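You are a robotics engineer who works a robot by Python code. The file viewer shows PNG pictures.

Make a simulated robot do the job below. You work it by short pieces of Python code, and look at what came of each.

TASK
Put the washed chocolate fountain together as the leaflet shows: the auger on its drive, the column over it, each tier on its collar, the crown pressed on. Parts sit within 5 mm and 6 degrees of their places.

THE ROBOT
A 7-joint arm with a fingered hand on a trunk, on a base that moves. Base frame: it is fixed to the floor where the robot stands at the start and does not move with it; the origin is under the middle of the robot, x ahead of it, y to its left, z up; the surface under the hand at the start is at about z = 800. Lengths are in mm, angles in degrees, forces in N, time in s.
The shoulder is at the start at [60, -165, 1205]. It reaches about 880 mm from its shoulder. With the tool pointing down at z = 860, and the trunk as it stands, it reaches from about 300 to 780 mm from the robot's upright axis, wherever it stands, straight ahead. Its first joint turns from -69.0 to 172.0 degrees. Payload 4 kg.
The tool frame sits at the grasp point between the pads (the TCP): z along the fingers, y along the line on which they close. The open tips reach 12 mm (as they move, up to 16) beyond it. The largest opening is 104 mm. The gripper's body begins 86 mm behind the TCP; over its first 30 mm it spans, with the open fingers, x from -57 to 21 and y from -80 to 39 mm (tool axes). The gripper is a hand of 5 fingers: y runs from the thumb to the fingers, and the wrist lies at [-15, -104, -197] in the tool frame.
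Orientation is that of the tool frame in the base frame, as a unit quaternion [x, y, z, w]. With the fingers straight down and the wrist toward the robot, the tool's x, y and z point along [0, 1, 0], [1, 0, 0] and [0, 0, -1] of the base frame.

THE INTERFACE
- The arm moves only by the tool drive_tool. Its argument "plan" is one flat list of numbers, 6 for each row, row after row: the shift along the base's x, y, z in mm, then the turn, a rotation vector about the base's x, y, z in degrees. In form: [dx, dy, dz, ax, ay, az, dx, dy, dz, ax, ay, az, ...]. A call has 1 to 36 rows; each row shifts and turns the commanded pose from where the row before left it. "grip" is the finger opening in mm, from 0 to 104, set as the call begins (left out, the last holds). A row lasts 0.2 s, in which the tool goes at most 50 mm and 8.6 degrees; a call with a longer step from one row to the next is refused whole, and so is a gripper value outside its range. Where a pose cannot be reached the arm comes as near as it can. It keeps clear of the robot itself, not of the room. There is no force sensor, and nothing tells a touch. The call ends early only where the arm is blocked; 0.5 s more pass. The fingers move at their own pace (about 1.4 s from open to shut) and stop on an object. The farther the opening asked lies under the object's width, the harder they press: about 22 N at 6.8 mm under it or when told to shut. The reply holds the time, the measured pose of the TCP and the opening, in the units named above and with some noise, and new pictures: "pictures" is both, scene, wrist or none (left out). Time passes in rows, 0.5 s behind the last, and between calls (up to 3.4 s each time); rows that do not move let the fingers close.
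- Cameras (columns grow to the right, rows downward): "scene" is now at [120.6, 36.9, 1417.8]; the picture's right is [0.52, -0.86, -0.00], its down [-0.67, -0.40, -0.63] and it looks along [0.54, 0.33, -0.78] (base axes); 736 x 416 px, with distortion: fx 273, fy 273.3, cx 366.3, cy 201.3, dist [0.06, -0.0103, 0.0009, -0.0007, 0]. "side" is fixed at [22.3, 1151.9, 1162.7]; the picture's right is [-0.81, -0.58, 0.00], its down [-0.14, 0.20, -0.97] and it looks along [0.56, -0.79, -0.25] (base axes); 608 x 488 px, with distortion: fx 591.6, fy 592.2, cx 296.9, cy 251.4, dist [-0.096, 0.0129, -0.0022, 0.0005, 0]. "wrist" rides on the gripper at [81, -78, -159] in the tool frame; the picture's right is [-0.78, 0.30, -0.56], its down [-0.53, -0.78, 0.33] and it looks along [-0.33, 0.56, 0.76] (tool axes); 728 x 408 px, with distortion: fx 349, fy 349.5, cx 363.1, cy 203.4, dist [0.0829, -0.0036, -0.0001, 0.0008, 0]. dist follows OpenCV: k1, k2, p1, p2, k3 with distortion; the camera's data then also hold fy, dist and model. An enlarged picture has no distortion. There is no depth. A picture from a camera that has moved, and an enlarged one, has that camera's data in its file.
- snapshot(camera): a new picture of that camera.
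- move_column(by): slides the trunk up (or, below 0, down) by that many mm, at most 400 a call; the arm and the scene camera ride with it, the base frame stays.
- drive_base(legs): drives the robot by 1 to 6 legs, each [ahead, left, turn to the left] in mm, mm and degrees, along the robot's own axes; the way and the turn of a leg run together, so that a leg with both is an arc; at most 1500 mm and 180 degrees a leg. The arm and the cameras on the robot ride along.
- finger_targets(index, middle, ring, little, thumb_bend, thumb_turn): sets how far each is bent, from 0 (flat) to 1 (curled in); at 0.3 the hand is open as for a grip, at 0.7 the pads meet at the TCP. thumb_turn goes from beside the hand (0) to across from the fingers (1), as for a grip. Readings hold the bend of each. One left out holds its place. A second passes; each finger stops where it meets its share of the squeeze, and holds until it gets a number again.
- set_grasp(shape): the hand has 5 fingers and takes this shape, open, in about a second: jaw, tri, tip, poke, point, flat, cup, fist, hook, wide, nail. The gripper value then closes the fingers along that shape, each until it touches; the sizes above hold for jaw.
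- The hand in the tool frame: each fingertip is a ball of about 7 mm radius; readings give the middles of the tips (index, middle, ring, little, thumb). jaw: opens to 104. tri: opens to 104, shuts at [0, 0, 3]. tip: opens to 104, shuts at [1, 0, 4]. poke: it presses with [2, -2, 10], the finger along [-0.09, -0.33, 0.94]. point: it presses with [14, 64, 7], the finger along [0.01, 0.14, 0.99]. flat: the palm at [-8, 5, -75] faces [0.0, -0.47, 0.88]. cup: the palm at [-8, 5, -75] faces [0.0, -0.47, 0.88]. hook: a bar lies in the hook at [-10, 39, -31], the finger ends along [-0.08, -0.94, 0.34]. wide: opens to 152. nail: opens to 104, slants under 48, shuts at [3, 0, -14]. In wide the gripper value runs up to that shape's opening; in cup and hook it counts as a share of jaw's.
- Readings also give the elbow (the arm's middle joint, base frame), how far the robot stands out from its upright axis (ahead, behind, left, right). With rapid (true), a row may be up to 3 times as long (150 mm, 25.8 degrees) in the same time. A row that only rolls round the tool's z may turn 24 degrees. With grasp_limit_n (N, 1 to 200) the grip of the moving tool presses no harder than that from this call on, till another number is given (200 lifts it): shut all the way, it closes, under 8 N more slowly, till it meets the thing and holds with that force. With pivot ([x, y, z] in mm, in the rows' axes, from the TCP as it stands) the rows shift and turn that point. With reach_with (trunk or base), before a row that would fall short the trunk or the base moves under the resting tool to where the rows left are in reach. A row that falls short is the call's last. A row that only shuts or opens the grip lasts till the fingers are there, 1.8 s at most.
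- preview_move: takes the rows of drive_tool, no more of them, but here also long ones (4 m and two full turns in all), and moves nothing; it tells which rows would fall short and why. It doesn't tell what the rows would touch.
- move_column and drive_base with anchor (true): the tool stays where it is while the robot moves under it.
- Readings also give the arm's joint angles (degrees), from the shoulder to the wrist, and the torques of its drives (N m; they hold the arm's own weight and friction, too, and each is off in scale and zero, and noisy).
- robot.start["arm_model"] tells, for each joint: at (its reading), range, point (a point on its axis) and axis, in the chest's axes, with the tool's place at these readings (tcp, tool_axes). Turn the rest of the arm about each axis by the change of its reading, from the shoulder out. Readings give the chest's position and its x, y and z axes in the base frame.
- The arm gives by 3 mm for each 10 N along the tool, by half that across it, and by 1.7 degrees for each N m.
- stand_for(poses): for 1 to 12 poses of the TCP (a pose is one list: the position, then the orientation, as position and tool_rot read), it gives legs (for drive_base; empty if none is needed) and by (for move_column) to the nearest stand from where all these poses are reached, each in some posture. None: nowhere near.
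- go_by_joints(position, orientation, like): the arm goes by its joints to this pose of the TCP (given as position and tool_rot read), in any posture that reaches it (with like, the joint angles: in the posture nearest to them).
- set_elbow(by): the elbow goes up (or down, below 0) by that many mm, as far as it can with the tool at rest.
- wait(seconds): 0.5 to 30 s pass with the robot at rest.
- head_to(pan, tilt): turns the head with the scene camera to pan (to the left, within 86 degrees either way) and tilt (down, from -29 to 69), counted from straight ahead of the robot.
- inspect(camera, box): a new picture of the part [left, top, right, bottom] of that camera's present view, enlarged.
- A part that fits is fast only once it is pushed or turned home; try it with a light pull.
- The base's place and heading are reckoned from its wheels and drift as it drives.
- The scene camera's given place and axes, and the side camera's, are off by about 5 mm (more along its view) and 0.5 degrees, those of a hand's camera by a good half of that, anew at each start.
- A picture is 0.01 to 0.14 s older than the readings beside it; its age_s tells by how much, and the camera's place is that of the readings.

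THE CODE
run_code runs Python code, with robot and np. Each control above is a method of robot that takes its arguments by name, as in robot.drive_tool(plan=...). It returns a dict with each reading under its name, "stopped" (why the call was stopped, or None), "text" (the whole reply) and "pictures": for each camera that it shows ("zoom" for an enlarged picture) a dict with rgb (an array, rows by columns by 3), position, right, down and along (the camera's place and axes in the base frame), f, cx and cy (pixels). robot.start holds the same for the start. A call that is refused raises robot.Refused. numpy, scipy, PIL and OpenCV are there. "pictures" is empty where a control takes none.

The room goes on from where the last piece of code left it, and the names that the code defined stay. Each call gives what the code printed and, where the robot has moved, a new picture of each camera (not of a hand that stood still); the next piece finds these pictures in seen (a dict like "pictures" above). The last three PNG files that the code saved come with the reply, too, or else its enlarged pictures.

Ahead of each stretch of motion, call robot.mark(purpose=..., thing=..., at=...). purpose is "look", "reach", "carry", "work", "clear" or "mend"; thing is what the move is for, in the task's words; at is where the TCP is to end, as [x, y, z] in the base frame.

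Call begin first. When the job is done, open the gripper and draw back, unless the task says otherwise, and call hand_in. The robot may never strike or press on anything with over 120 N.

Request:
begin()

```text
The code runs in /workdir/runs/start0.
time: 0.0
position: [538.4, -159.7, 1093.5]
tool_rot: [0.708, 0.707, 0.0, -0.002]
grip_width: 103.5
shape: jaw
bend: [0.3, 0.3, 0.3, 0.3, 0.3, 0.97]
fingertips: [[5.7, 57.9, 2.5], [-11.3, 59.5, 3.6], [-28.3, 59.5, -0.1], [-43.1, 56.9, -17.7], [-0.1, -59.2, 1.6]]
joint angles: [53.8, 31.2, -23.2, 116.6, 39.0, -115.4, 36.1]
joint torques: [16.08, 2.65, 5.37, 2.16, -0.54, 0.92, -0.14]
elbow: [310.1, -333.8, 1045.0]
trunk travel left (down, up): [-700.0, 210.0]
robot x, y, heading: [-4.5, -1.0, -0.2]
stands out: [615.0, 240.0, 240.0, 413.0]
chest position: [2.5, -2.4, 1205.2]
chest axes: [[1.0, 0.0, -0.0026], [0.0, 1.0, 0.0024], [0.0026, -0.0024, 1.0]]
head pan, tilt: [31.0, 51.1]
at 0 s; pictures: scene, wrist, side
```

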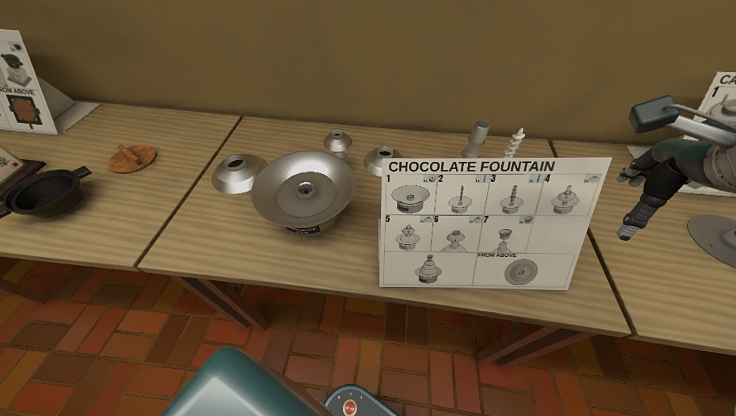

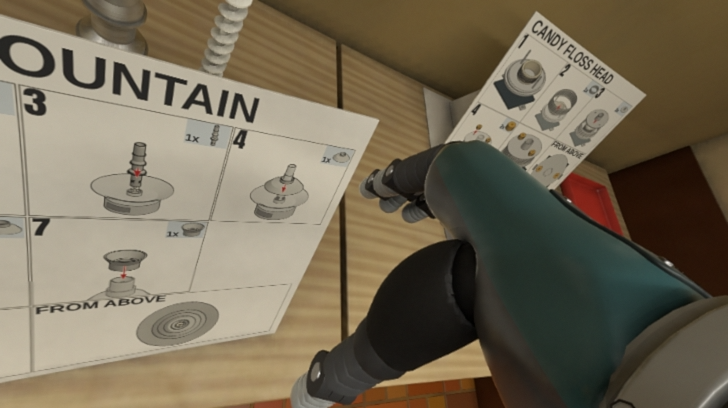

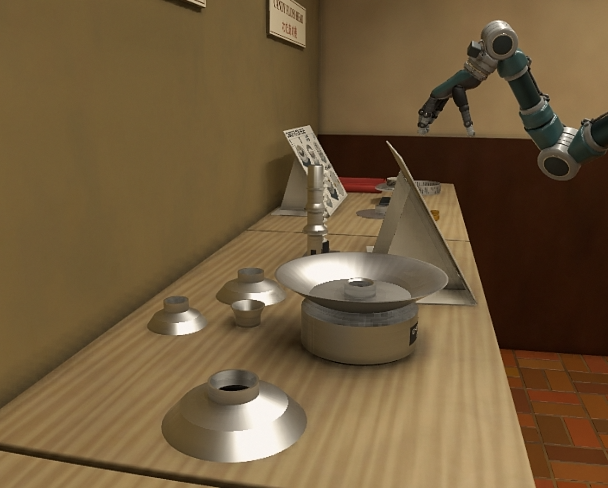

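```python
import json
print(robot.start.keys())
print(robot.start['arm_model'])
from PIL import Image
def sv(p,name):
    Image.fromarray(p['rgb']).save(name)
for k,p in robot.start['pictures'].items():
    print(k,{a:b for a,b in p.items() if a!='rgb'})
r=robot.inspect(camera='scene',box=[370,150,620,295]); sv(r['pictures']['zoom'],'a.png'); print({a:b for a,b in r['pictures']['zoom'].items() if a!='rgb'})
r=robot.inspect(camera='scene',box=[200,110,410,245]); sv(r['pictures']['zoom'],'b.png')
r=robot.inspect(camera='side',box=[130,150,470,470]); sv(r['pictures']['zoom'],'c.png')
```

```text
dict_keys(['stopped', 'text', 'time', 'position', 'tool_rot', 'grip_width', 'shape', 'bend', 'fingertips', 'joint angles', 'joint torques', 'elbow', 'trunk travel left (down, up)', 'robot x, y, heading', 'stands out', 'chest position', 'chest axes', 'head pan, tilt', 'pictures', 'arm_model'])
{'at': [53.79, 31.18, -23.21, 116.64, 38.99, -115.45, 36.14], 'range': [[-66.0, 170.0], [-23.0, 147.0], [-147.0, 147.0], [2.0, 144.0], [-164.0, 164.0], [-115.0, 115.0], [-172.0, 172.0]], 'point': [[56.9, -92.1, 0.3], [56.9, -162.1, 0.4], [127.4, -215.1, -50.8], [306.1, -331.8, -157.9], [357.7, -283.2, -81.3], [427.5, -166.7, 88.7], [460.8, -166.9, 44.9]], 'axis': [[0.0, -1.0, 0.0024], [-0.5887, -0.0019, -0.8084], [0.6916, -0.5189, -0.5024], [-0.1526, -0.7849, 0.6005], [0.3209, 0.5353, 0.7813], [0.4695, -0.8064, 0.3597], [0.6048, -0.0031, -0.7963]], 'slides': [False, False, False, False, False, False, False], 'tcp': [532.7, -152.5, -108.2], 'tool_axes': [[0.0002, 1.0, -0.0037], [1.0, -0.0002, 0.0038], [0.0038, -0.0037, -1.0]]}
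scene {'position': array([ 120.6,   36.9, 1417.8]), 'right': array([ 0.5157, -0.8568, -0.0034]), 'down': array([-0.6688, -0.4001, -0.6265]), 'along': array([ 0.5355,  0.3254, -0.7794]), 'f': 273.0, 'cx': 366.3, 'cy': 201.3, 'fy': 273.3, 'dist': array([ 0.06  , -0.0103,  0.0009, -0.0007,  0.    ]), 'model': 'radial', 'age_s': 0.04}
wrist {'position': array([ 460.5,  -77.4, 1252. ]), 'right': array([ 0.2981, -0.7768,  0.5548]), 'down': array([-0.7768, -0.5352, -0.332 ]), 'along': array([ 0.5549, -0.332 , -0.7629]), 'f': 349.0, 'cx': 363.1, 'cy': 203.4, 'fy': 349.5, 'dist': array([ 0.0829, -0.0036, -0.0001,  0.0008,  0.    ]), 'model': 'radial', 'age_s': 0.042}
side {'position': array([  22.3, 1151.9, 1162.7]), 'right': array([-0.8147, -0.5799,  0.    ]), 'down': array([-0.1443,  0.2027, -0.9686]), 'along': array([ 0.5617, -0.7891, -0.2488]), 'f': 591.6, 'cx': 296.9, 'cy': 251.4, 'fy': 592.2, 'dist': array([-0.096 ,  0.0129, -0.0022,  0.0005,  0.    ]), 'model': 'radial', 'age_s': 0.034}
{'position': array([ 120.6,   36.9, 1417.8]), 'right': array([ 0.5157, -0.8568, -0.0034]), 'down': array([-0.6688, -0.4001, -0.6265]), 'along': array([ 0.5355,  0.3254, -0.7794]), 'f': 788.2, 'cx': 10.3, 'cy': 147.7, 'age_s': 0.04}
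at 0 s; pictures: a.png, b.png, c.png
```

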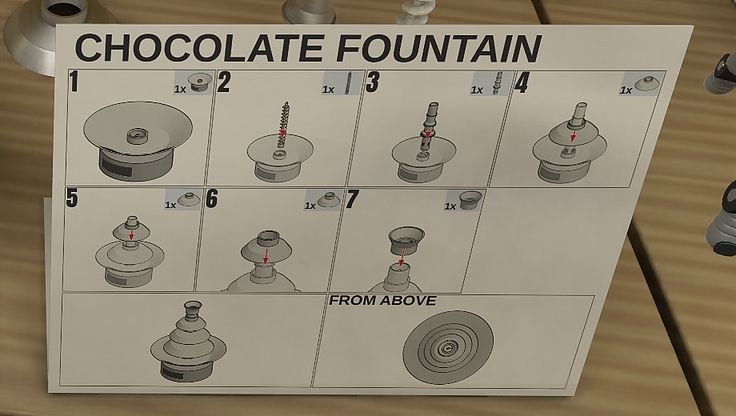

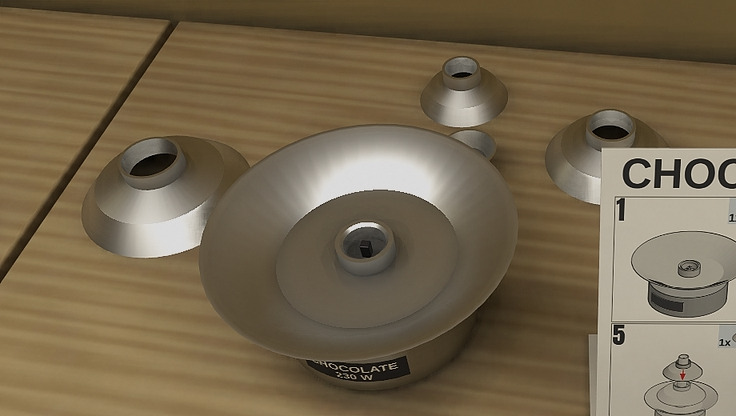

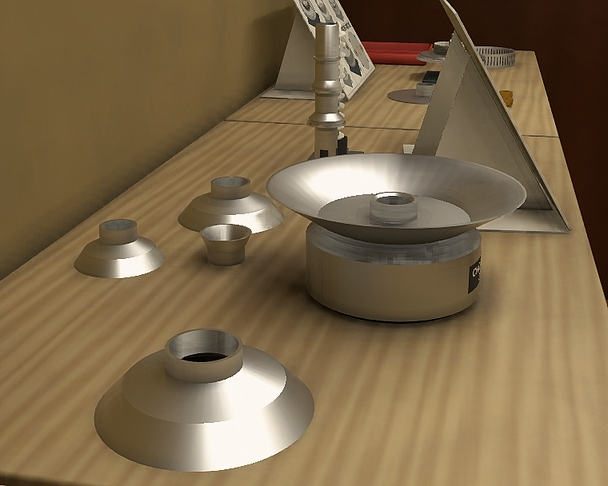

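```python
def zoom(cam,box,name):
    r=robot.inspect(camera=cam,box=box); p=r['pictures']['zoom']; sv(p,name); return p
z1=zoom('scene',[430,170,545,235],'a.png')
z2=zoom('scene',[440,105,555,170],'b.png')
z3=zoom('side',[270,155,370,265],'c.png')
```

```text
at 0 s; pictures: a.png, b.png, c.png
```

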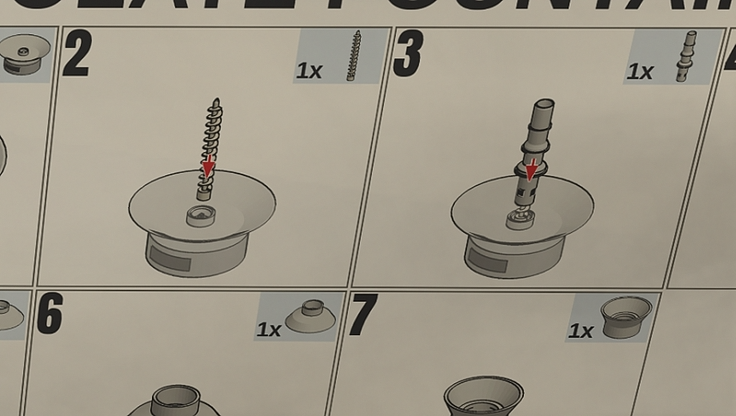

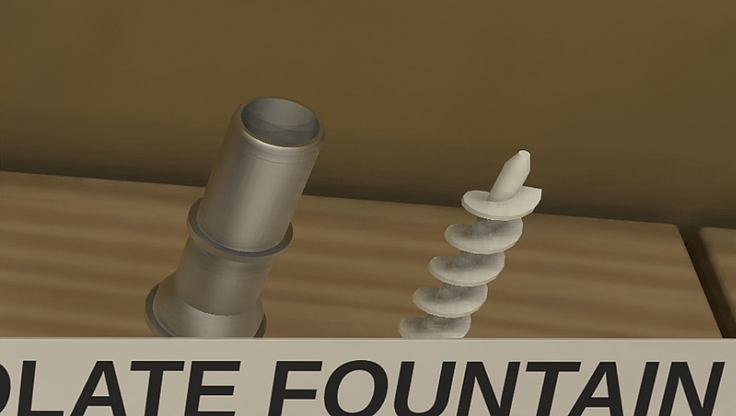

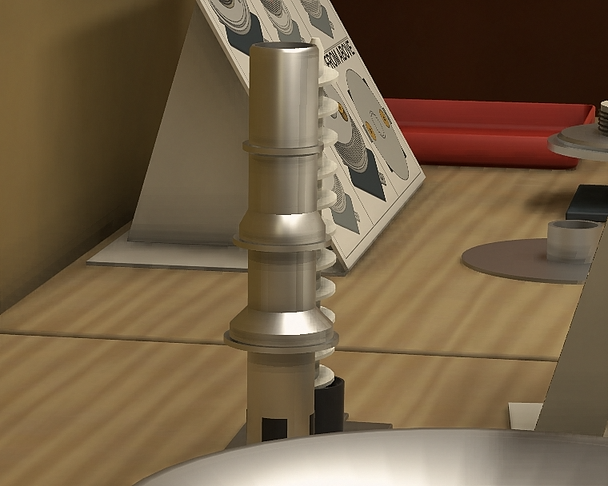

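```python
z4=zoom('wrist',[40,0,280,135],'a.png')
z5=zoom('wrist',[20,90,300,250],'b.png')
z6=zoom('scene',[270,165,340,210],'c.png')
```

```text
at 0 s; pictures: a.png, b.png, c.png
```

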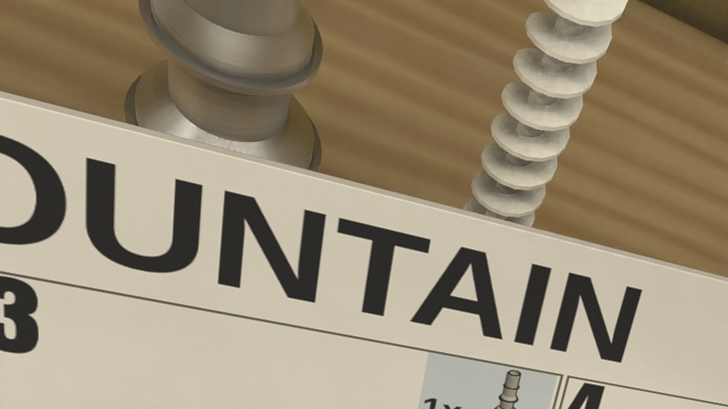

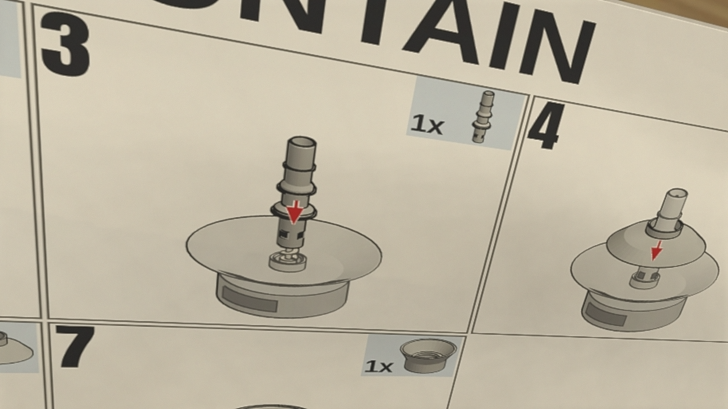

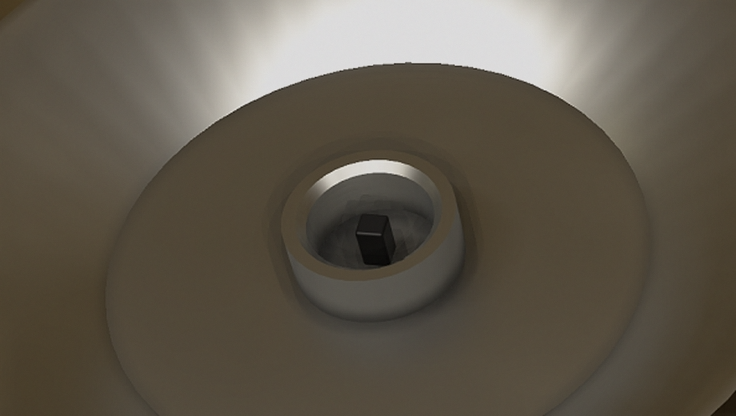

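```python
import cv2
from scipy.spatial.transform import Rotation as R
from scipy.optimize import least_squares
np.set_printoptions(precision=1,suppress=True,linewidth=160)
def camR(p):
    M=np.array([p['right'],p['down'],p['along']],float)
    U,S,Vt=np.linalg.svd(M); return U@Vt
def ray(p,u,v):
    fy=p.get('fy',p['f'])
    if 'dist' in p and p['dist'] is not None:
        K=np.array([[p['f'],0,p['cx']],[0,fy,p['cy']],[0,0,1]])
        x,y=cv2.undistortPoints(np.array([[[u,v]]],float),K,np.array(p['dist'],float))[0,0]
    else:
        x,y=(u-p['cx'])/p['f'],(v-p['cy'])/fy
    d=camR(p).T@np.array([x,y,1.]); return np.array(p['position'],float),d/np.linalg.norm(d)
def proj(p,P):
    P=np.atleast_2d(np.array(P,float))
    q=(P-np.array(p['position']))@camR(p).T
    fy=p.get('fy',p['f'])
    K=np.array([[p['f'],0,p['cx']],[0,fy,p['cy']],[0,0,1]])
    dist=np.array(p['dist'],float) if 'dist' in p else np.zeros(5)
    return cv2.projectPoints(q.reshape(-1,1,3),np.zeros(3),np.zeros(3),K,dist)[0].reshape(-1,2)
def onz(p,u,v,z):
    o,d=ray(p,u,v); return o+d*(z-o[2])/d[2]
def tri(*obs):
    A=np.zeros((3,3));b=np.zeros(3);rs=[]
    for p,u,v in obs:
        o,d=ray(p,u,v); M=np.eye(3)-np.outer(d,d);A+=M;b+=M@o;rs.append((o,M))
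    X=np.linalg.solve(A,b)
    return X,[round(float(np.linalg.norm(M@(X-o))),1) for o,M in rs]
S0=robot.start['pictures']
print('col top',tri((z2,280,121),(z3,283,45)))
print('auger top',tri((z2,524,153),(z3,317,39)))
zs_bowl=zoom('side',[325,260,400,320],'a.png')
zs_t=zoom('side',[140,255,300,345],'b.png')
zc_t=zoom('scene',[315,120,405,185],'c.png')
```

```text
col top (array([ 731.3,   86.8, 1025.3]), [0.7, 0.7])
auger top (array([ 765.2,    4.9, 1019.8]), [0.0, 0.0])
at 0 s; pictures: a.png, b.png, c.png
```

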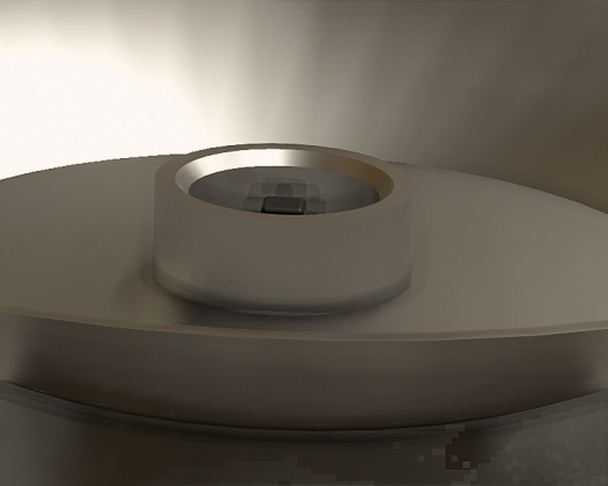

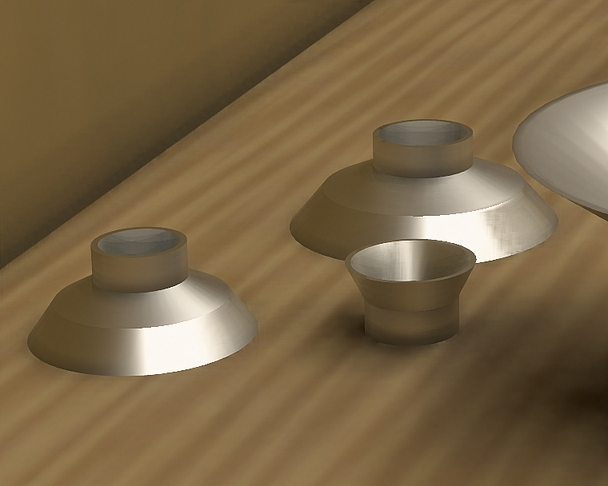

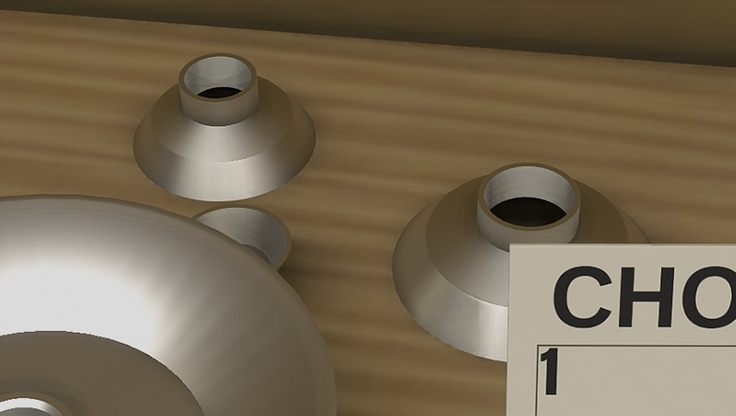

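```python
def width(p,X,u1,v1,u2,v2):
    o,d1=ray(p,u1,v1);o,d2=ray(p,u2,v2); return round(float(2*np.linalg.norm(X-o)*np.sin(np.arccos(d1@d2)/2)),1)
X,e=tri((z6,369,215.5),(zs_bowl,283,182));print('socket top',X,e,width(zs_bowl,X,154,182,412,182),width(zs_bowl,X,175,182,393,182),width(zs_bowl,X,188,190,380,190))
X,e=tri((z6,372,224),(zs_bowl,284,200));print('peg top',X,e,width(zs_bowl,X,263,200,305,200))
X,e=tri((zc_t,217,77),(zs_t,139,242));print('small',X,e,width(zs_t,X,91,242,187,242),width(zs_t,X,97,242,181,242),width(zs_t,X,27,340,258,335))
X,e=tri((zc_t,528,196),(zs_t,423,133));print('mid',X,e,width(zs_t,X,373,133,473,133),width(zs_t,X,379,133,467,133),width(zs_t,X,290,228,558,228))
X,e=tri((zc_t,238,243),(zs_t,410,260));print('crown',X,e,width(zs_t,X,345,260,476,260),width(zs_t,X,364,320,459,320))
zs_L=zoom('side',[155,350,315,470],'a.png')
zc_L=zoom('scene',[200,140,290,200],'b.png')
zs_leaf=zoom('side',[300,130,500,320],'c.png')
```

```text
socket top [435.1 408.8 897.5] [0.2, 0.2] 47.6 40.2 35.4
peg top [435.  408.5 894.1] [0.0, 0.0] 7.8
small [719.5 517.1 843.6] [0.4, 0.4] 41.1 35.9 98.4
mid [714.9 328.9 848.9] [0.3, 0.3] 50.0 44.0 133.5
crown [628.6 442.4 832.5] [0.6, 0.6] 57.6 41.7
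at 0 s; pictures: a.png, b.png, c.png
```

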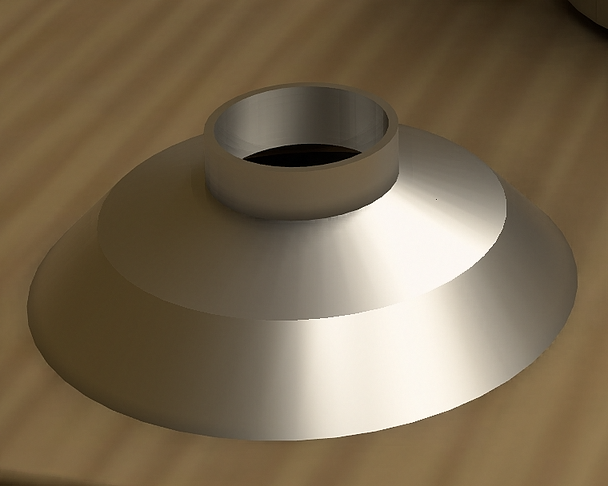

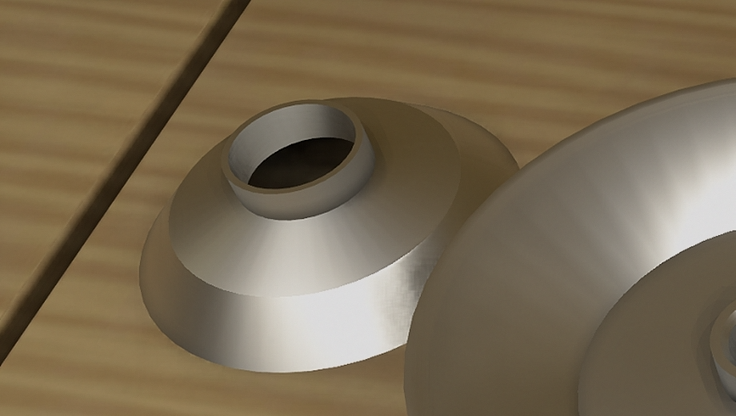

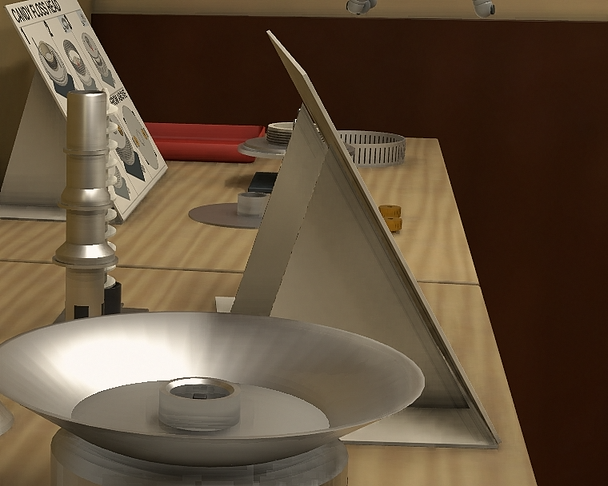

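```python
X,e=tri((zc_L,293,146),(zs_L,302,126));print('large',X,e,width(zs_L,X,204,130,399,122),width(zs_L,X,214,130,390,122),width(zs_L,X,27,315,577,280))
sc=S0['scene'];sd=S0['side']
print('leaflet TL',tri((sc,382,158),(zs_leaf,268,31)), tri((sc,382,158),(zs_leaf,303,72)))
print('leaflet TR',tri((sc,612,157),(zs_leaf,268,31)), tri((sc,612,157),(zs_leaf,303,72)))
print('leaflet BL',tri((sc,379,286),(zs_leaf,499,443)))
for nm,(u,v) in dict(BL=(379,286),BR=(568,290),edgeL=(137,267),edgeR=(632,335),wallL=(241,116),wallR=(553,140)).items():
    print(nm,onz(sc,u,v,800))
for nm,(u,v) in dict(e1=(535,487),e2=(455,184),w1=(0,410),w2=(250,230)).items():
    print(nm,onz(sd,u,v,800))
# column dims
Xc=np.array([731.3,86.8,1025.3])
def zat(p,u,v,xy):
    o,d=ray(p,u,v); t=(np.array(xy)[:2]-o[:2])@d[:2]/(d[:2]@d[:2]); return o+d*t
for nm,(u1,u2,v) in dict(top=(250,318,60),c3=(243,324,146),b3=(248,318,180),c2up=(240,325,232),c2=(233,332,241),b2=(248,316,280),c1up=(230,334,330),c1=(224,339,342),b1=(247,315,400),win=(247,315,418)).items():
    P=zat(z3,(u1+u2)/2,v,Xc); print(nm,P,width(z3,P,u1,v,u2,v))
Xa=np.array([765.2,4.9,1019.8])
for nm,(u,v) in dict(top=(317,39),f1=(317,70),holdertop=(315,382),holderbase=(315,432)).items():
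    print(nm,zat(z3,u,v,Xa))
print('auger dia',width(z2,Xa-[0,0,20],461,200,540,203), width(z2,Xa,498,180,524,190))
Xb=np.array([435,408.7,897.5])
print('bowl rim',width(sd,Xb,276,274,448,277),zat(sd,362,276,Xb))
print('socket base',zat(zs_bowl,283,275,Xb))
```

```text
large [440.5 690.7 851.1] [0.3, 0.3] 59.5 53.7 163.8
leaflet TL (array([ 481. ,  218.2, 1079.3]), [19.7, 19.7]) (array([ 469.6,  213.4, 1065.7]), [1.4, 1.4])
leaflet TR (array([ 679.9, -145.4, 1066.2]), [0.3, 0.3]) (array([ 659.9, -148.4, 1049.4]), [25.1, 25.1])
leaflet BL (array([342. , 138.9, 805.9]), [1.0, 1.0])
BL [345.1 140.1 800. ]
BR [ 559.3 -224.3  800. ]
edgeL [ 96.7 657.5 800. ]
edgeR [ 525.  -339.3  800. ]
wallL [657.  917.8 800. ]
wallR [1104.3 -115.   800. ]
e1 [113.7 621.9 800. ]
e2 [  966.  -1394.5   800. ]
w1 [683.9 849.7 800. ]
w2 [1093.7 -121.2  800. ]
top [ 731.2   86.7 1018.6] 33.2
c3 [731.1  86.7 976.5] 39.8
b3 [731.2  86.8 959.6] 34.5
c2up [731.3  86.8 933.6] 42.1
c2 [731.2  86.8 929.1] 49.1
b2 [731.3  86.8 909.4] 33.9
c1up [731.2  86.7 883.9] 52.1
c1 [731.3  86.8 877.7] 57.6
b1 [731.3  86.8 847.8] 34.3
win [731.3  86.8 838.4] 34.3
top [ 765.2    4.9 1019.8]
f1 [ 765.     4.8 1003.7]
holdertop [764.4   4.4 836.5]
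holderbase [764.1   4.2 808.7]
auger dia 26.4 9.6
bowl rim 254.4 [432.9 407.6 907.9]
socket base [434.8 408.6 879.5]
at 0 s; pictures: none, as the robot has not moved
```

```python
zh=zoom('side',[400,10,560,150],'a.png')
zh2=zoom('scene',[590,80,736,250],'b.png')
za=zoom('scene',[495,120,540,160],'c.png')
```

```text
at 0 s; pictures: a.png, b.png, c.png
```

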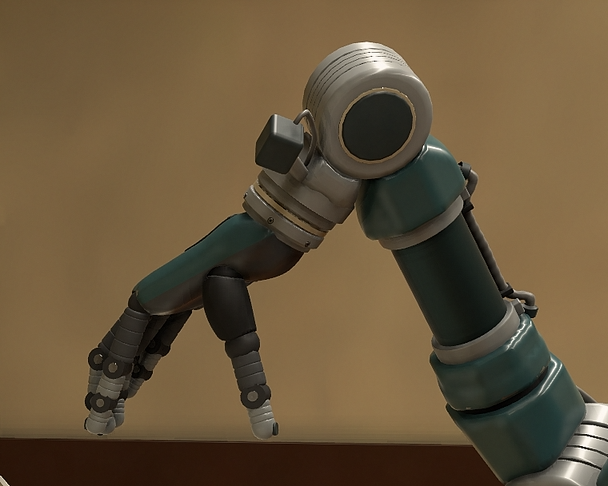

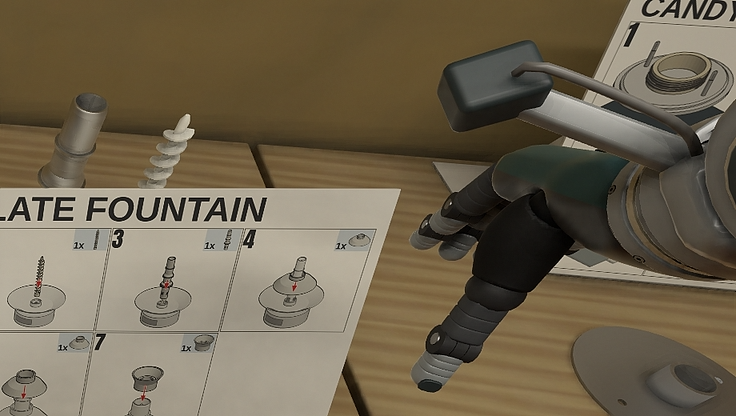

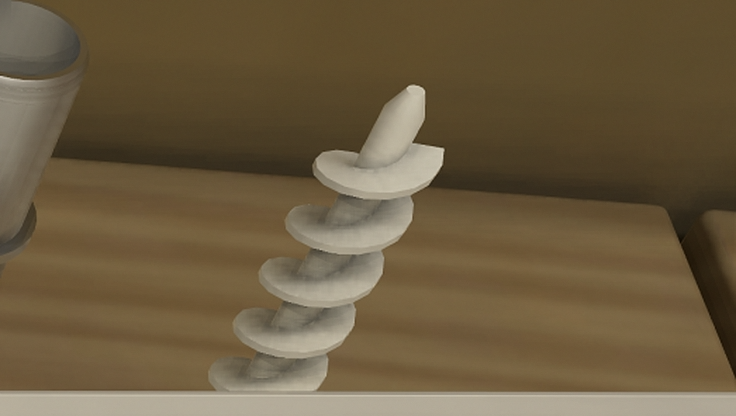

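```python
AM=robot.start['arm_model']
q0=np.array(AM['at']);QR=np.array(AM['range']);AP=np.array(AM['point']);AX=np.array(AM['axis']);AX=AX/np.linalg.norm(AX,axis=1)[:,None]
T0=np.array(AM['tcp']);R0=np.array(AM['tool_axes']).T
U,_,Vt=np.linalg.svd(R0);R0=U@Vt
def rod(a,t):
    K=np.array([[0,-a[2],a[1]],[a[2],0,-a[0]],[-a[1],a[0],0]]);return np.eye(3)+np.sin(t)*K+(1-np.cos(t))*K@K
def fk(q):
    Rm=np.eye(3);t=np.zeros(3);pts=[];axs=[]
    for i in range(7):
        pts.append(Rm@AP[i]+t);axs.append(Rm@AX[i])
        Ri=rod(AX[i],np.radians(q[i]-q0[i]));ti=AP[i]-Ri@AP[i]
        t=Rm@ti+t;Rm=Rm@Ri
    return Rm@T0+t,Rm@R0,np.array(pts),np.array(axs)
def Rz(a): return rod(np.array([0,0,1.]),np.radians(a))
RD=np.array([[0,1,0],[1,0,0],[0,0,-1.]]).T
def ori(yaw,phi=0,roll=0):
    # yaw: heading of tool y; phi: tilt about tool y so that tool x rises
    return Rz(yaw)@RD@rod(np.array([0,1.,0]),np.radians(phi))@rod(np.array([1.,0,0]),np.radians(roll))
print(ori(0,45).T.round(2).tolist())
qm=QR.mean(1);qh=(QR[:,1]-QR[:,0])/2
def ik(P,Rt,stand,qs=None,n=60):
    # stand: x,y,heading,chest z
    Rb=Rz(stand[2]);p=Rb.T@(np.array(P)-np.array([stand[0],stand[1],stand[3]]));Rr=Rb.T@Rt
    q=np.array(q0 if qs is None else qs,float)
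    for it in range(n):
        t,Rm,pts,axs=fk(q)
        e=np.r_[(p-t)/300,R.from_matrix(Rr@Rm.T).as_rotvec()]
        J=np.vstack([np.cross(axs,t-pts).T/300,axs.T])
        Jp=J.T@np.linalg.inv(J@J.T+1e-3*np.eye(6))
        s=(q-qm)/qh; g=-(s**5)*0.3
        dq=Jp@e+(np.eye(7)-np.linalg.pinv(J)@J)@g*(1 if it<n-8 else 0)
        m=np.abs(dq).max()
        if m>0.3:dq*=0.3/m
        q=np.clip(q+np.degrees(dq),QR[:,0],QR[:,1])
    t,Rm,pts,axs=fk(q)
    err=np.linalg.norm(p-t)+np.degrees(np.linalg.norm(R.from_matrix(Rr@Rm.T).as_rotvec()))
    W=(Rb@pts.T).T+np.array([stand[0],stand[1],stand[3]])
    return q,err,W,np.min(np.minimum(q-QR[:,0],QR[:,1]-q))
nv=np.array([0.919,0.395,0]);tv=np.array([-0.395,0.919,0])
def NT(P): P=np.array(P);return np.array([P@nv,P@tv,P[2]])
def XY(n,t): return n*nv+t*tv
AUG=np.array([765.2,4.9,0]);COL=np.array([731.3,86.8,0]);FO=np.array([435,408.7,0]);LG=np.array([440.5,690.7,0]);MD=np.array([714.9,328.9,0]);SM=np.array([719.5,517.1,0]);CR=np.array([628.6,442.4,0])
ez=np.array([0,0,1.])
print(np.linalg.norm(AP[3]-AP[1]),np.linalg.norm(AP[5]-AP[3]))
for n_,t_ in [(60,150),(60,250)]:
  b=XY(n_,t_);print('stand',n_,t_,b)
  for nm,P,phi,cz in [('aug',AUG+995*ez,0,1400),('augup',AUG+1270*ez,0,1400),('colF',FO+1335*ez,0,1400),('augF',FO+1075*ez,0,1400),('LG',LG+842*ez,45,1200),('LGtop',FO+1170*ez,45,1300),('LGseat',FO+975*ez,45,1300),('MD',MD+840*ez,45,1200),('SM',SM+835*ez,0,1150),('CR',CR+815*ez,0,1200)]:
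    out=[]
    for yaw in range(-90,121,30):
        q,err,W,m=ik(P,ori(yaw+23,phi),[b[0],b[1],23.3,cz])
        out.append('%4d'%m if err<2 else '   -')
    print('%7s'%nm,' '.join(out))
```

```text
[[0.0, 0.71, 0.71], [1.0, 0.0, 0.0], [0.0, 0.71, -0.71]]
340.52550565266034 320.636133334969
stand 60 150 [ -4.1 161.6   0. ]
    aug   30   41   56   52   27    -    -    -
  augup    3   21   33   39   33    -    -    -
   colF    6   15   22   30   34   40   35   22
   augF    -    -    2   23   33   40   47   35
     LG    -    -    5   15    3    -    -    -
  LGtop    -    3   13   19   37   34   13    -
 LGseat    3   18   24   30   48   39   17    -
     MD   18   31   43   41    -    -    -    -
     SM    -    -    -    -    -    -    -    -
     CR    -   11   26   33   36   32    -    -
stand 60 250 [-43.6 253.4   0. ]
    aug    -   34   37    5    -    -    -    -
  augup   17   26   37   38    -    -    -    -
   colF   10   15   21   26   28   37   31   19
   augF    -    3    9   26   28   36   44   32
     LG    -    5   19   28   23    -    -    -
  LGtop    0    6    7   18   38   28    9    -
 LGseat   11   21   19   29   48   33   14    -
     MD   24   37   47   27    -    -    -    -
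     SM    -    -    -   10    -    -    -    -
     CR    -   23   35   43   45   41    -    -
at 0 s; pictures: none, as the robot has not moved
```

```python
from scipy.spatial import cKDTree
def quad(a,b,c,d,s=12):
    a,b,c,d=map(np.array,(a,b,c,d));n1=int(np.linalg.norm(b-a)/s)+2;n2=int(np.linalg.norm(d-a)/s)+2
    u,v=np.meshgrid(np.linspace(0,1,n1),np.linspace(0,1,n2));u=u.reshape(-1,1);v=v.reshape(-1,1)
    return (1-v)*((1-u)*a+u*b)+v*((1-u)*d+u*c)
def lathe(c,prof,s=7):
    out=[]
    for (r1,z1),(r2,z2) in zip(prof[:-1],prof[1:]):
        for k in np.linspace(0,1,int(np.hypot(r2-r1,z2-z1)/s)+2):
            r=r1+(r2-r1)*k;z=z1+(z2-z1)*k;a=np.linspace(0,2*np.pi,int(6.3*r/s)+4)
            out.append(np.c_[c[0]+r*np.cos(a),c[1]+r*np.sin(a),np.full_like(a,z+c[2])])
    return np.vstack(out)
TL,TR,BR,BL=np.array([470,213,1066.]),np.array([680,-145,1066.]),np.array([559,-224,800.]),np.array([345,140,800.])
lb=np.array([0.863,0.505,0])
LEAF=np.vstack([quad(TL,TR,BR,BL),quad(BL+(TL-BL)*.8,BR+(TR-BR)*.8,BR+lb*220,BL+lb*220)])
PB=[(90,800),(90,865),(127,908),(80,880),(24,880),(24,898)]
PC=[(17,0),(17,75),(29,78),(17,97),(17,127),(25,129),(17,145),(17,175),(20,177),(17,180),(17,225)]
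PL=[(82,0),(62,20),(30,33),(30,51)];PM=[(67,0),(51,19),(25,31),(25,49)];PS=[(49,0),(39,15),(20.5,26),(20.5,44)];PCR=[(21,0),(21,17),(29,33)]
def scene_pts(stage):
    L=[LEAF,lathe(FO,PB),lathe(AUG,[(17,800),(17,836)])]
    L.append(lathe(COL+800*ez,PC) if stage<1 else lathe(FO+880*ez,PC) if stage>1 else np.zeros((0,3)))
    if stage<2:L.append(lathe(LG+800*ez,PL))
    if stage>2:L.append(lathe(FO+927*ez,PL))
    if stage<3:L.append(lathe(MD+800*ez,PM))
    if stage>3:L.append(lathe(FO+980*ez,PM))
    if stage<4:L.append(lathe(SM+800*ez,PS))
    if stage>4:L.append(lathe(FO+1032*ez,PS))
    if stage<5:L.append(lathe(CR+800*ez,PCR))
    return cKDTree(np.vstack(L))
TREES=[scene_pts(s) for s in range(6)]
HS=np.array([[-15,-104,-197,55],[-15,-74,-157,40],[-15,-53,-129,38],[-15,-35,-105,35],[-35,-5,-92,22],[0,-5,-92,22],[-35,25,-75,20],[2,25,-78,20],[5,-40,-75,18],[2,-48,-45,13],[0,-55,-20,11],[0,-55,2,8],[10,55,-35,11],[6,55,3,8],[-48,35,-30,11],[-25,35,-22,11],[85,-84,-168,27]],float)
def clear_pts(tree,C,rad):
    d=tree.query(C)[0]; d=np.minimum(d,966-C@nv); d=np.minimum(d,np.hypot(np.maximum(C[:,2]-800,0),np.maximum(349-C@nv,0)))
    return d-rad
def hand_clear(tree,P,Rt): 
    c=clear_pts(tree,P+HS[:,:3]@Rt.T,HS[:,3]); return c
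def arm_clear(tree,S,E,W):
    k=np.linspace(0,1,10)[:,None]
    C=np.vstack([S+(E-S)*k,E+(W-E)*k]);rad=np.r_[np.full(10,55),[58,55,52,48,42,40,40,42,45,50]]
    return clear_pts(tree,C,rad).min()
def elbows(S,W,sw):
    d=np.linalg.norm(W-S);a,b=340.5,320.6
    if d>a+b-8:return None
    u=(W-S)/d;x=(a*a-b*b+d*d)/(2*d);h=np.sqrt(a*a-x*x)
    dn=-ez+u*u[2];dn/=np.linalg.norm(dn);rt=np.cross(u,ez);rt/=np.linalg.norm(rt)
    return S+u*x+h*(np.cos(np.radians(sw))*dn+np.sin(np.radians(sw))*rt)
def swivel(S,E,W):
    u=(W-S)/np.linalg.norm(W-S);dn=-ez+u*u[2];dn/=np.linalg.norm(dn);rt=np.cross(u,ez);rt/=np.linalg.norm(rt)
    return np.degrees(np.arctan2((E-S)@rt,(E-S)@dn))
print('start swivel',swivel(AP[1],AP[3],AP[5]))
def ev(P,Rt,sh,stage,sws=(0,30,60,90,120)):
    S=XY(sh[0],sh[1])+sh[2]*ez;W=P+Rt@HS[0,:3];out=[]
    for sw in sws:
        E=elbows(S,W,sw)
        if E is None:return None
        out.append(arm_clear(TREES[stage],S,E,W))
    return np.array(out),hand_clear(TREES[stage],P,Rt)[[0,1,2,3,16]].min(),np.linalg.norm(W-S)
for nm,P,phi,st in [('MD',MD+841*ez,38,3),('SM',SM+835*ez,0,4),('SM',SM+835*ez,38,4),('CR',CR+815*ez,0,5)]:
    res=[]
    for sn in (160,190):
      for stt in range(-100,501,50):
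        for sz in (1150,1200,1250,1300,1350,1400):
            for yaw in range(-120,91,15):
                r=ev(P,ori(yaw+23,phi),(sn,stt,sz),st)
                if r is not None and r[2]<640: res.append((min(r[0][1:4].min(),r[1]),sn,stt,sz,yaw,r))
    res.sort(key=lambda a:-a[0]);print(nm,phi)
    seenk=set()
    for a in res:
        if (a[1],a[2]) in seenk: continue
        seenk.add((a[1],a[2]));print('  ',round(a[0]),a[1:5],a[5][0],round(a[5][1]),round(a[5][2]))
        if len(seenk)>9:break
```

```text
start swivel 38.13112613639842
MD 38
   35 (160, 400, 1250, -60) [25.4 38.  39.9 35.4 34.1] 35 638
   35 (190, 400, 1300, -60) [22.3 39.9 39.9 36.3 34.5] 35 640
   25 (160, 300, 1350, -75) [14.4 29.1 29.6 29.6 29.6] 25 632
   25 (190, 250, 1400, -75) [23.4 29.6 29.6 28.3 29.6] 25 626
   25 (190, 300, 1350, -75) [10.6 27.7 29.6 29.6 29.6] 25 610
   24 (160, 350, 1300, -60) [36.  39.9 32.7 23.7 22.5] 35 635
   24 (160, 200, 1400, -75) [29.6 29.6 29.6 23.6 29.6] 25 637
   22 (160, 250, 1350, -75) [22.8 29.6 29.6 21.8 28. ] 25 617
   21 (190, 450, 1200, -60) [ 5.1 21.3 39.9 39.9 39.9] 35 628
   20 (190, 350, 1350, -75) [ 3.1 20.3 29.6 29.6 29.6] 25 629
SM 0
   18 (190, 100, 1300, 0) [-11.   18.4  21.5  42.7  52.3] 84 635
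   17 (190, 150, 1300, 15) [-13.1  16.8  31.8  47.3  52.9] 85 637
   14 (190, 200, 1250, 30) [-18.1  13.8  28.6  35.2  51.1] 87 635
   0 (160, 150, 1200, 15) [-24.9   0.2  12.   10.6  47.9] 85 631
   0 (160, 100, 1200, 0) [-26.4  -0.2   0.3   2.9  45.2] 84 629
   -10 (160, 200, 1200, 15) [-36.1  -9.5  21.7  32.6  30.1] 85 633
   -10 (190, 450, 1150, -45) [ 11.3  -8.1  -6.8 -10.3  -4.2] 72 634
   -11 (190, 50, 1250, -15) [-15.4  13.  -10.9  17.1  49.7] 84 630
   -11 (160, 50, 1200, 0) [-11.4  12.7 -11.   -3.2  35.4] 84 637
   -16 (190, 250, 1250, 15) [-46.5 -15.8  12.9  26.6  28.4] 85 626
SM 38
   33 (190, 500, 1200, -105) [58.2 45.  33.  41.9 62. ] 68 639
   16 (190, 400, 1250, -105) [42.1 20.8 16.1 18.  22.7] 68 638
   12 (190, 200, 1300, -15) [-4.3 18.5 16.6 11.9 37.2] 50 637
   10 (190, 150, 1350, -30) [-4.6  9.7 23.5 26.7 32.5] 28 637
   10 (160, 450, 1150, -105) [35.2 23.8  9.6 19.1 41.3] 68 639
   9 (160, 200, 1250, -15) [-11.5  10.1  19.7   9.2  26.3] 50 640
   7 (190, 450, 1200, -105) [40.  19.9  6.9 20.  29. ] 68 627
   5 (190, 100, 1350, -30) [ 3.7 16.8  4.9 14.3 32.5] 28 637
   2 (160, 150, 1300, -30) [-15.4   2.4  18.3  15.   32.5] 28 635
   1 (160, 500, 1150, -90) [27.3 15.8  0.8  9.7 27.8] 45 631
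CR 0
   12 (190, 250, 1300, 60) [-10.5  23.8  12.6  11.7  40.4] 13 626
   12 (190, 200, 1350, 60) [17.  27.7 11.5 21.1 47.5] 13 638
   9 (160, 250, 1200, 75) [-10.2  15.8  18.1   8.8  25.6] 42 640
   8 (190, 300, 1250, 60) [-24.7   7.8  28.   16.2  38.4] 13 622
   6 (160, 300, 1200, 60) [-24.2   5.6  30.3  20.2  33.3] 13 631
   5 (160, 200, 1300, 60) [12.5 26.3  5.   8.3 32.6] 13 639
   -4 (160, 50, 1400, 15) [ 8.9 19.   8.8 19.  19. ] -4 633
   -4 (160, 100, 1400, 15) [ 2.3 13.8 19.  19.  19. ] -4 629
   -4 (160, 150, 1350, 15) [-8.5  9.9 12.7 11.7 19. ] -4 601
   -4 (190, 100, 1400, 15) [ 1.8 16.6  2.5 18.5 19. ] -4 606
at 0 s; pictures: none, as the robot has not moved
```

```python
zb=zoom('scene',[150,270,560,416],'a.png')
for z in (150,250,350):
    print(z,[onz(sc,u,v,z) for u,v in [(328,397),(345,385),(365,388),(385,402),(398,415),(350,408)]])
for nm,(u,v) in dict(legL=(258,328),legR=(485,362)).items(): print(nm,NT(onz(sc,u,v,0)))
for z in (1150,1250,1300):
    print(z,[onz(sc,u,v,z) for u,v in [(165,414),(215,348),(235,347),(330,413)]])
```

```text
150 [array([120.8, 207.7, 150. ]), array([182.6, 173.5, 150. ]), array([213.9, 103.4, 150. ]), array([216.8,  19.1, 150. ]), array([209.2, -37.9, 150. ]), array([136.3, 120.1, 150. ])]
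250 [array([120.8, 194.2, 250. ]), array([177.7, 162.8, 250. ]), array([206.5,  98.2, 250. ]), array([209.2,  20.5, 250. ]), array([202.2, -32. , 250. ]), array([135.1, 113.6, 250. ])]
350 [array([120.7, 180.8, 350. ]), array([172.9, 152. , 350. ]), array([199.2,  92.9, 350. ]), array([201.6,  21.9, 350. ]), array([195.2, -26.1, 350. ]), array([133.9, 107. , 350. ])]
legL [415.8 553.9   0. ]
legR [ 419.7 -500.6    0. ]
1150 [array([  51.7,  172.9, 1150. ]), array([  99.,  177., 1150.]), array([ 108. ,  162.9, 1150. ]), array([ 113.7,   66. , 1150. ])]
1250 [array([  77.4,  122.1, 1250. ]), array([ 107.1,  124.7, 1250. ]), array([ 112.7,  115.8, 1250. ]), array([ 116.3,   55.1, 1250. ])]
1300 [array([  90.3,   96.7, 1300. ]), array([ 111.1,   98.5, 1300. ]), array([ 115. ,   92.3, 1300. ]), array([ 117.6,   49.7, 1300. ])]
at 0 s; pictures: a.png
```

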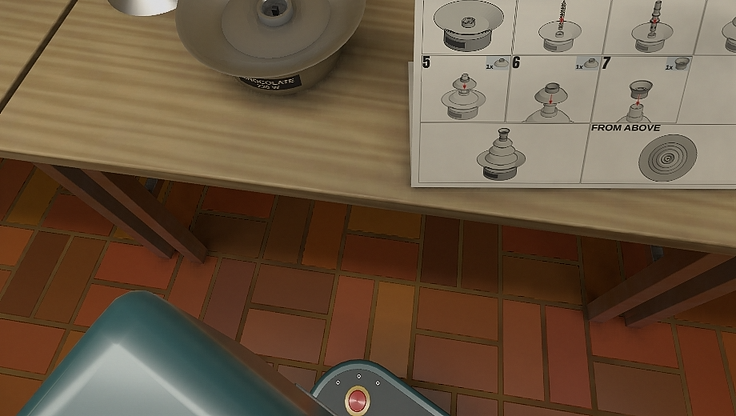

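```python
def ang(a,p,q):
    p=p-a*(a@p);q=q-a*(a@q);return np.arctan2(a@cr(p,q),p@q)
def cr(a,b): return np.array([a[1]*b[2]-a[2]*b[1],a[2]*b[0]-a[0]*b[2],a[0]*b[1]-a[1]*b[0]])
def dec3(Rm,a1,a2,a3):
    p=a3;q=Rm@a3;c=a1@a2
    al=(c*(a2@p)-a1@q)/(c*c-1);be=(c*(a1@q)-a2@p)/(c*c-1);x=cr(a1,a2)
    g2=(1-al*al-be*be-2*al*be*c)/(x@x)
    if g2<0:g2=0
    out=[]
    for g in (np.sqrt(g2),-np.sqrt(g2)):
        z=al*a1+be*a2+g*x;t2=ang(a2,p,z);t1=ang(a1,z,q)
        R3=(rod(a1,t1)@rod(a2,t2)).T@Rm;t3=ang(a3,a2,R3@a2);out.append(np.degrees([t1,t2,t3]))
    return out
S_=AP[1];E_=AP[3];W_=AP[5];WT=R0.T@(W_-T0)
q4s=np.linspace(2,144,143);W4=np.array([E_+rod(AX[3],np.radians(a-q0[3]))@(W_-E_) for a in q4s]);D4=np.linalg.norm(W4-S_,axis=1);i4=D4.argmax()
def frame(a,b):
    a=a/np.linalg.norm(a);c=cr(a,b);c/=np.linalg.norm(c);return np.array([a,cr(c,a),c]).T
def wrap(q,i):
    return (q-qm[i]+180)%360-180+qm[i]
def iksw(P,Rt,stand,sw):
    Rb=Rz(stand[2]);o=np.array([stand[0],stand[1],stand[3]]);p=Rb.T@(P-o);Rr=Rb.T@Rt
    W=p+Rr@WT;d=np.linalg.norm(W-S_)
    if d>650 or d<D4[-1]:return None
    q4=np.interp(-d,-D4[i4:],q4s[i4:]);R4=rod(AX[3],np.radians(q4-q0[3]));W1=E_+R4@(W_-E_)
    E=elbows(S_,W,sw)
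    Rs=frame(W-S_,E-S_)@frame(W1-S_,E_-S_).T
    mg=lambda q,i:np.minimum(q-QR[i,0],QR[i,1]-q).min()
    i1=[0,1,2];i2=[4,5,6]
    a=max([wrap(x+q0[i1],i1) for x in dec3(Rs,*AX[:3])],key=lambda q:mg(q,i1))
    bs=[wrap(x+q0[i2],i2) for x in dec3((Rs@R4).T@Rr@R0.T,*AX[4:])]
    b=min(bs,key=lambda q:q[1])   # keep the wrist's present branch
    q=np.r_[a,q4,b]
    return q,mg(q,list(range(7))),Rb@S_+o,Rb@E+o,Rb@W+o
print(iksw(T0,R0,[0,0,0,0],38.13)[0],q0)
def mkstand(n,t,h,z): b=XY(n,t);return [b[0],b[1],23.3+h,z]
import time;t0=time.time()
def best(P,phi,stage,st,zs,yaws,sws=(30,60,90)):
    res=[]
    for z in zs:
        s=mkstand(*st,z)
        for yaw in yaws:
            Rt=ori(yaw+23,phi);c=[];m=[]
            for sw in sws:
                r=iksw(P,Rt,s,sw)
                if r is None:break
                c.append(arm_clear(TREES[stage],*r[2:]));m.append(r[1])
            if len(c)<len(sws):continue
            hc=hand_clear(TREES[stage],P,Rt)[[0,1,2,3,16]].min()
            d=np.linalg.norm(r[4]-r[2])
            res.append((min(min(c),hc,3*min(m),3*(650-d)),z,yaw))
    return max(res) if res else (-99,0,0)
for h in (0,20):
  for t_ in (150,250,350,450,550,650):
    st=(150,t_,h);o=[]
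    for nm,P,phi,stg in [('aug',AUG+995*ez,0,0),('LG',LG+843*ez,40,2),('MD',MD+841*ez,38,3),('SM0',SM+835*ez,0,4),('SM38',SM+835*ez,38,4),('CR',CR+815*ez,0,5)]:
        b=best(P,phi,stg,st,(1200,1270,1340,1410),range(-120,91,15));o.append('%s %d/%d/%d'%(nm,*b))
    print(st,' | '.join(o))
print(time.time()-t0)
```

```text
[  53.8   31.2  -23.2  116.6   39.  -115.5   36.1] [  53.8   31.2  -23.2  116.6   39.  -115.5   36.1]
(150, 150, 0) aug 77/1410/30 | LG 3/1340/-30 | MD -15/1410/-90 | SM0 -10/1270/-15 | SM38 -10/1340/-60 | CR -1/1410/60
(150, 250, 0) aug 75/1410/15 | LG 10/1410/-30 | MD -4/1410/-90 | SM0 21/1340/0 | SM38 -10/1340/-45 | CR 6/1410/60
(150, 350, 0) aug 71/1340/-30 | LG 12/1410/-30 | MD 13/1410/-90 | SM0 13/1270/45 | SM38 20/1340/-15 | CR 8/1340/75
(150, 450, 0) aug -99/0/0 | LG 29/1340/-30 | MD 24/1410/-75 | SM0 -18/1200/45 | SM38 -9/1270/-15 | CR 12/1340/60
(150, 550, 0) aug -99/0/0 | LG 48/1270/-45 | MD 22/1340/-60 | SM0 0/1270/-60 | SM38 7/1340/-90 | CR -19/1340/-90
(150, 650, 0) aug -99/0/0 | LG 66/1270/-45 | MD 20/1200/-60 | SM0 14/1200/-45 | SM38 18/1270/-90 | CR 7/1340/-75
(150, 150, 20) aug 77/1410/30 | LG 3/1410/-30 | MD -9/1410/-105 | SM0 13/1340/-30 | SM38 7/1410/-45 | CR 11/1410/90
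(150, 250, 20) aug 77/1340/30 | LG -5/1410/-60 | MD -12/1410/-90 | SM0 33/1410/15 | SM38 6/1410/-30 | CR 5/1410/90
(150, 350, 20) aug 73/1340/-15 | LG 9/1340/-120 | MD 9/1410/-90 | SM0 16/1340/30 | SM38 11/1340/0 | CR 15/1410/75
(150, 450, 20) aug -99/0/0 | LG 21/1410/-15 | MD 24/1410/-75 | SM0 -3/1410/-45 | SM38 -7/1340/-15 | CR 1/1340/60
(150, 550, 20) aug -99/0/0 | LG 48/1270/-45 | MD 32/1340/-60 | SM0 6/1340/-60 | SM38 8/1340/-105 | CR 7/1410/-90
(150, 650, 20) aug -99/0/0 | LG 66/1340/-45 | MD 9/1200/-60 | SM0 31/1270/-60 | SM38 39/1340/-90 | CR 16/1340/-90
6.826246500015259
at 0 s; pictures: none, as the robot has not moved
```

```python
r=robot.preview_move(plan=[100,100,100,0,0,20, 100,0,-50,0,0,0]);print(r)
for st in [(120,200,0),(120,280,0),(140,250,0),(140,300,0),(140,330,10)]:
    print(st)
    for nm,P,stg in [('aug',AUG+995*ez,0),('augup',AUG+1265*ez,0),('col',COL+1015*ez,1),('augF',FO+1075*ez,0),('colFup',FO+1335*ez,1),('colF',FO+1095*ez,1)]:
        o=[]
        for yaw in range(-45,121,15):
            rr=[iksw(P,ori(yaw+23,0),mkstand(*st,1400),sw) for sw in (30,50,70)]
            o.append('   -' if rr[0] is None else '%4d'%max(x[1] for x in rr))
        print('%8s'%nm,''.join(o))
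```

```text
{'stopped': None, 'text': 'every row is in reach\nfingertips at the last pose, as now bent (base frame): [[790.0, -31.0, 1141.0], [796.0, -47.0, 1140.0], [802.0, -63.0, 1144.0], [805.0, -77.0, 1163.0], [682.0, -77.0, 1142.0]]', 'every row is in reach': '', 'fingertips at the last pose, as now bent (base frame)': [[790.0, -31.0, 1141.0], [796.0, -47.0, 1140.0], [802.0, -63.0, 1144.0], [805.0, -77.0, 1163.0], [682.0, -77.0, 1142.0]], 'pictures': {}}
(120, 200, 0)
     aug   54  62  65  59  50  38   -   -   -   -   -   -
   augup   28  36  42  44  43  37  28   -   -   -   -   -
     col   42  52  60  64  64  60  51  41   -   -   -   -
    augF   -6   0   9  19  18  19  21  25  30  36  42  36
  colFup  -28 -21 -12  -2   8  19  22  26  31  33  28  22
    colF   -8  -1   7  17  17  17  20  24  29  35  41  35
(120, 280, 0)
     aug   53  51  45  35   -   -   -   -   -   -   -   -
   augup   36  43  46  45  39   -   -   -   -   -   -   -
     col   50  59  65  63  55  44  27   -   -   -   -   -
    augF   -3   4  15  13  14  16  19  24  29  35  39  31
  colFup  -26 -18  -7   3  14  16  20  24  30  30  25  17
    colF   -5   2  12  12  12  14  18  23  28  34  38  30
(140, 250, 0)
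     aug   58  63  59  52  41   -   -   -   -   -   -   -
   augup   32  39  44  44  41  34  24   -   -   -   -   -
     col   46  55  62  65  63  57  47  32   -   -   -   -
    augF   -7   0  10  12  11  13  16  20  25  31  37  34
  colFup  -29 -22 -12  -1  10  13  16  21  26  31  27  20
    colF   -9  -1   8  10  10  11  15  19  24  30  35  33
(140, 300, 0)
     aug   54  51  45  34   -   -   -   -   -   -   -   -
   augup   37  43  46  45  38   -   -   -   -   -   -   -
     col   51  59  65  64  56  44  27   -   -   -   -   -
    augF   -4   4  10   9  10  12  16  20  26  31  37  30
  colFup  -27 -18  -8   3  10  12  16  21  26  30  24  17
    colF   -6   1   9   8   8  11  14  19  24  30  35  29
(140, 330, 10)
     aug   50  46  38   -   -   -   -   -   -   -   -   -
   augup   40  45  46  44  27   -   -   -   -   -   -   -
     col   54  62  64  60  51  38   -   -   -   -   -   -
    augF   -3   6   4   4   5   8  12  17  22  27  32  28
  colFup  -26 -17  -5   4   5   8  12  17  22  27  23  15
    colF   -6   3   2   2   3   6  10  15  21  26  31  27
at 0 s; pictures: scene, wrist, side
```

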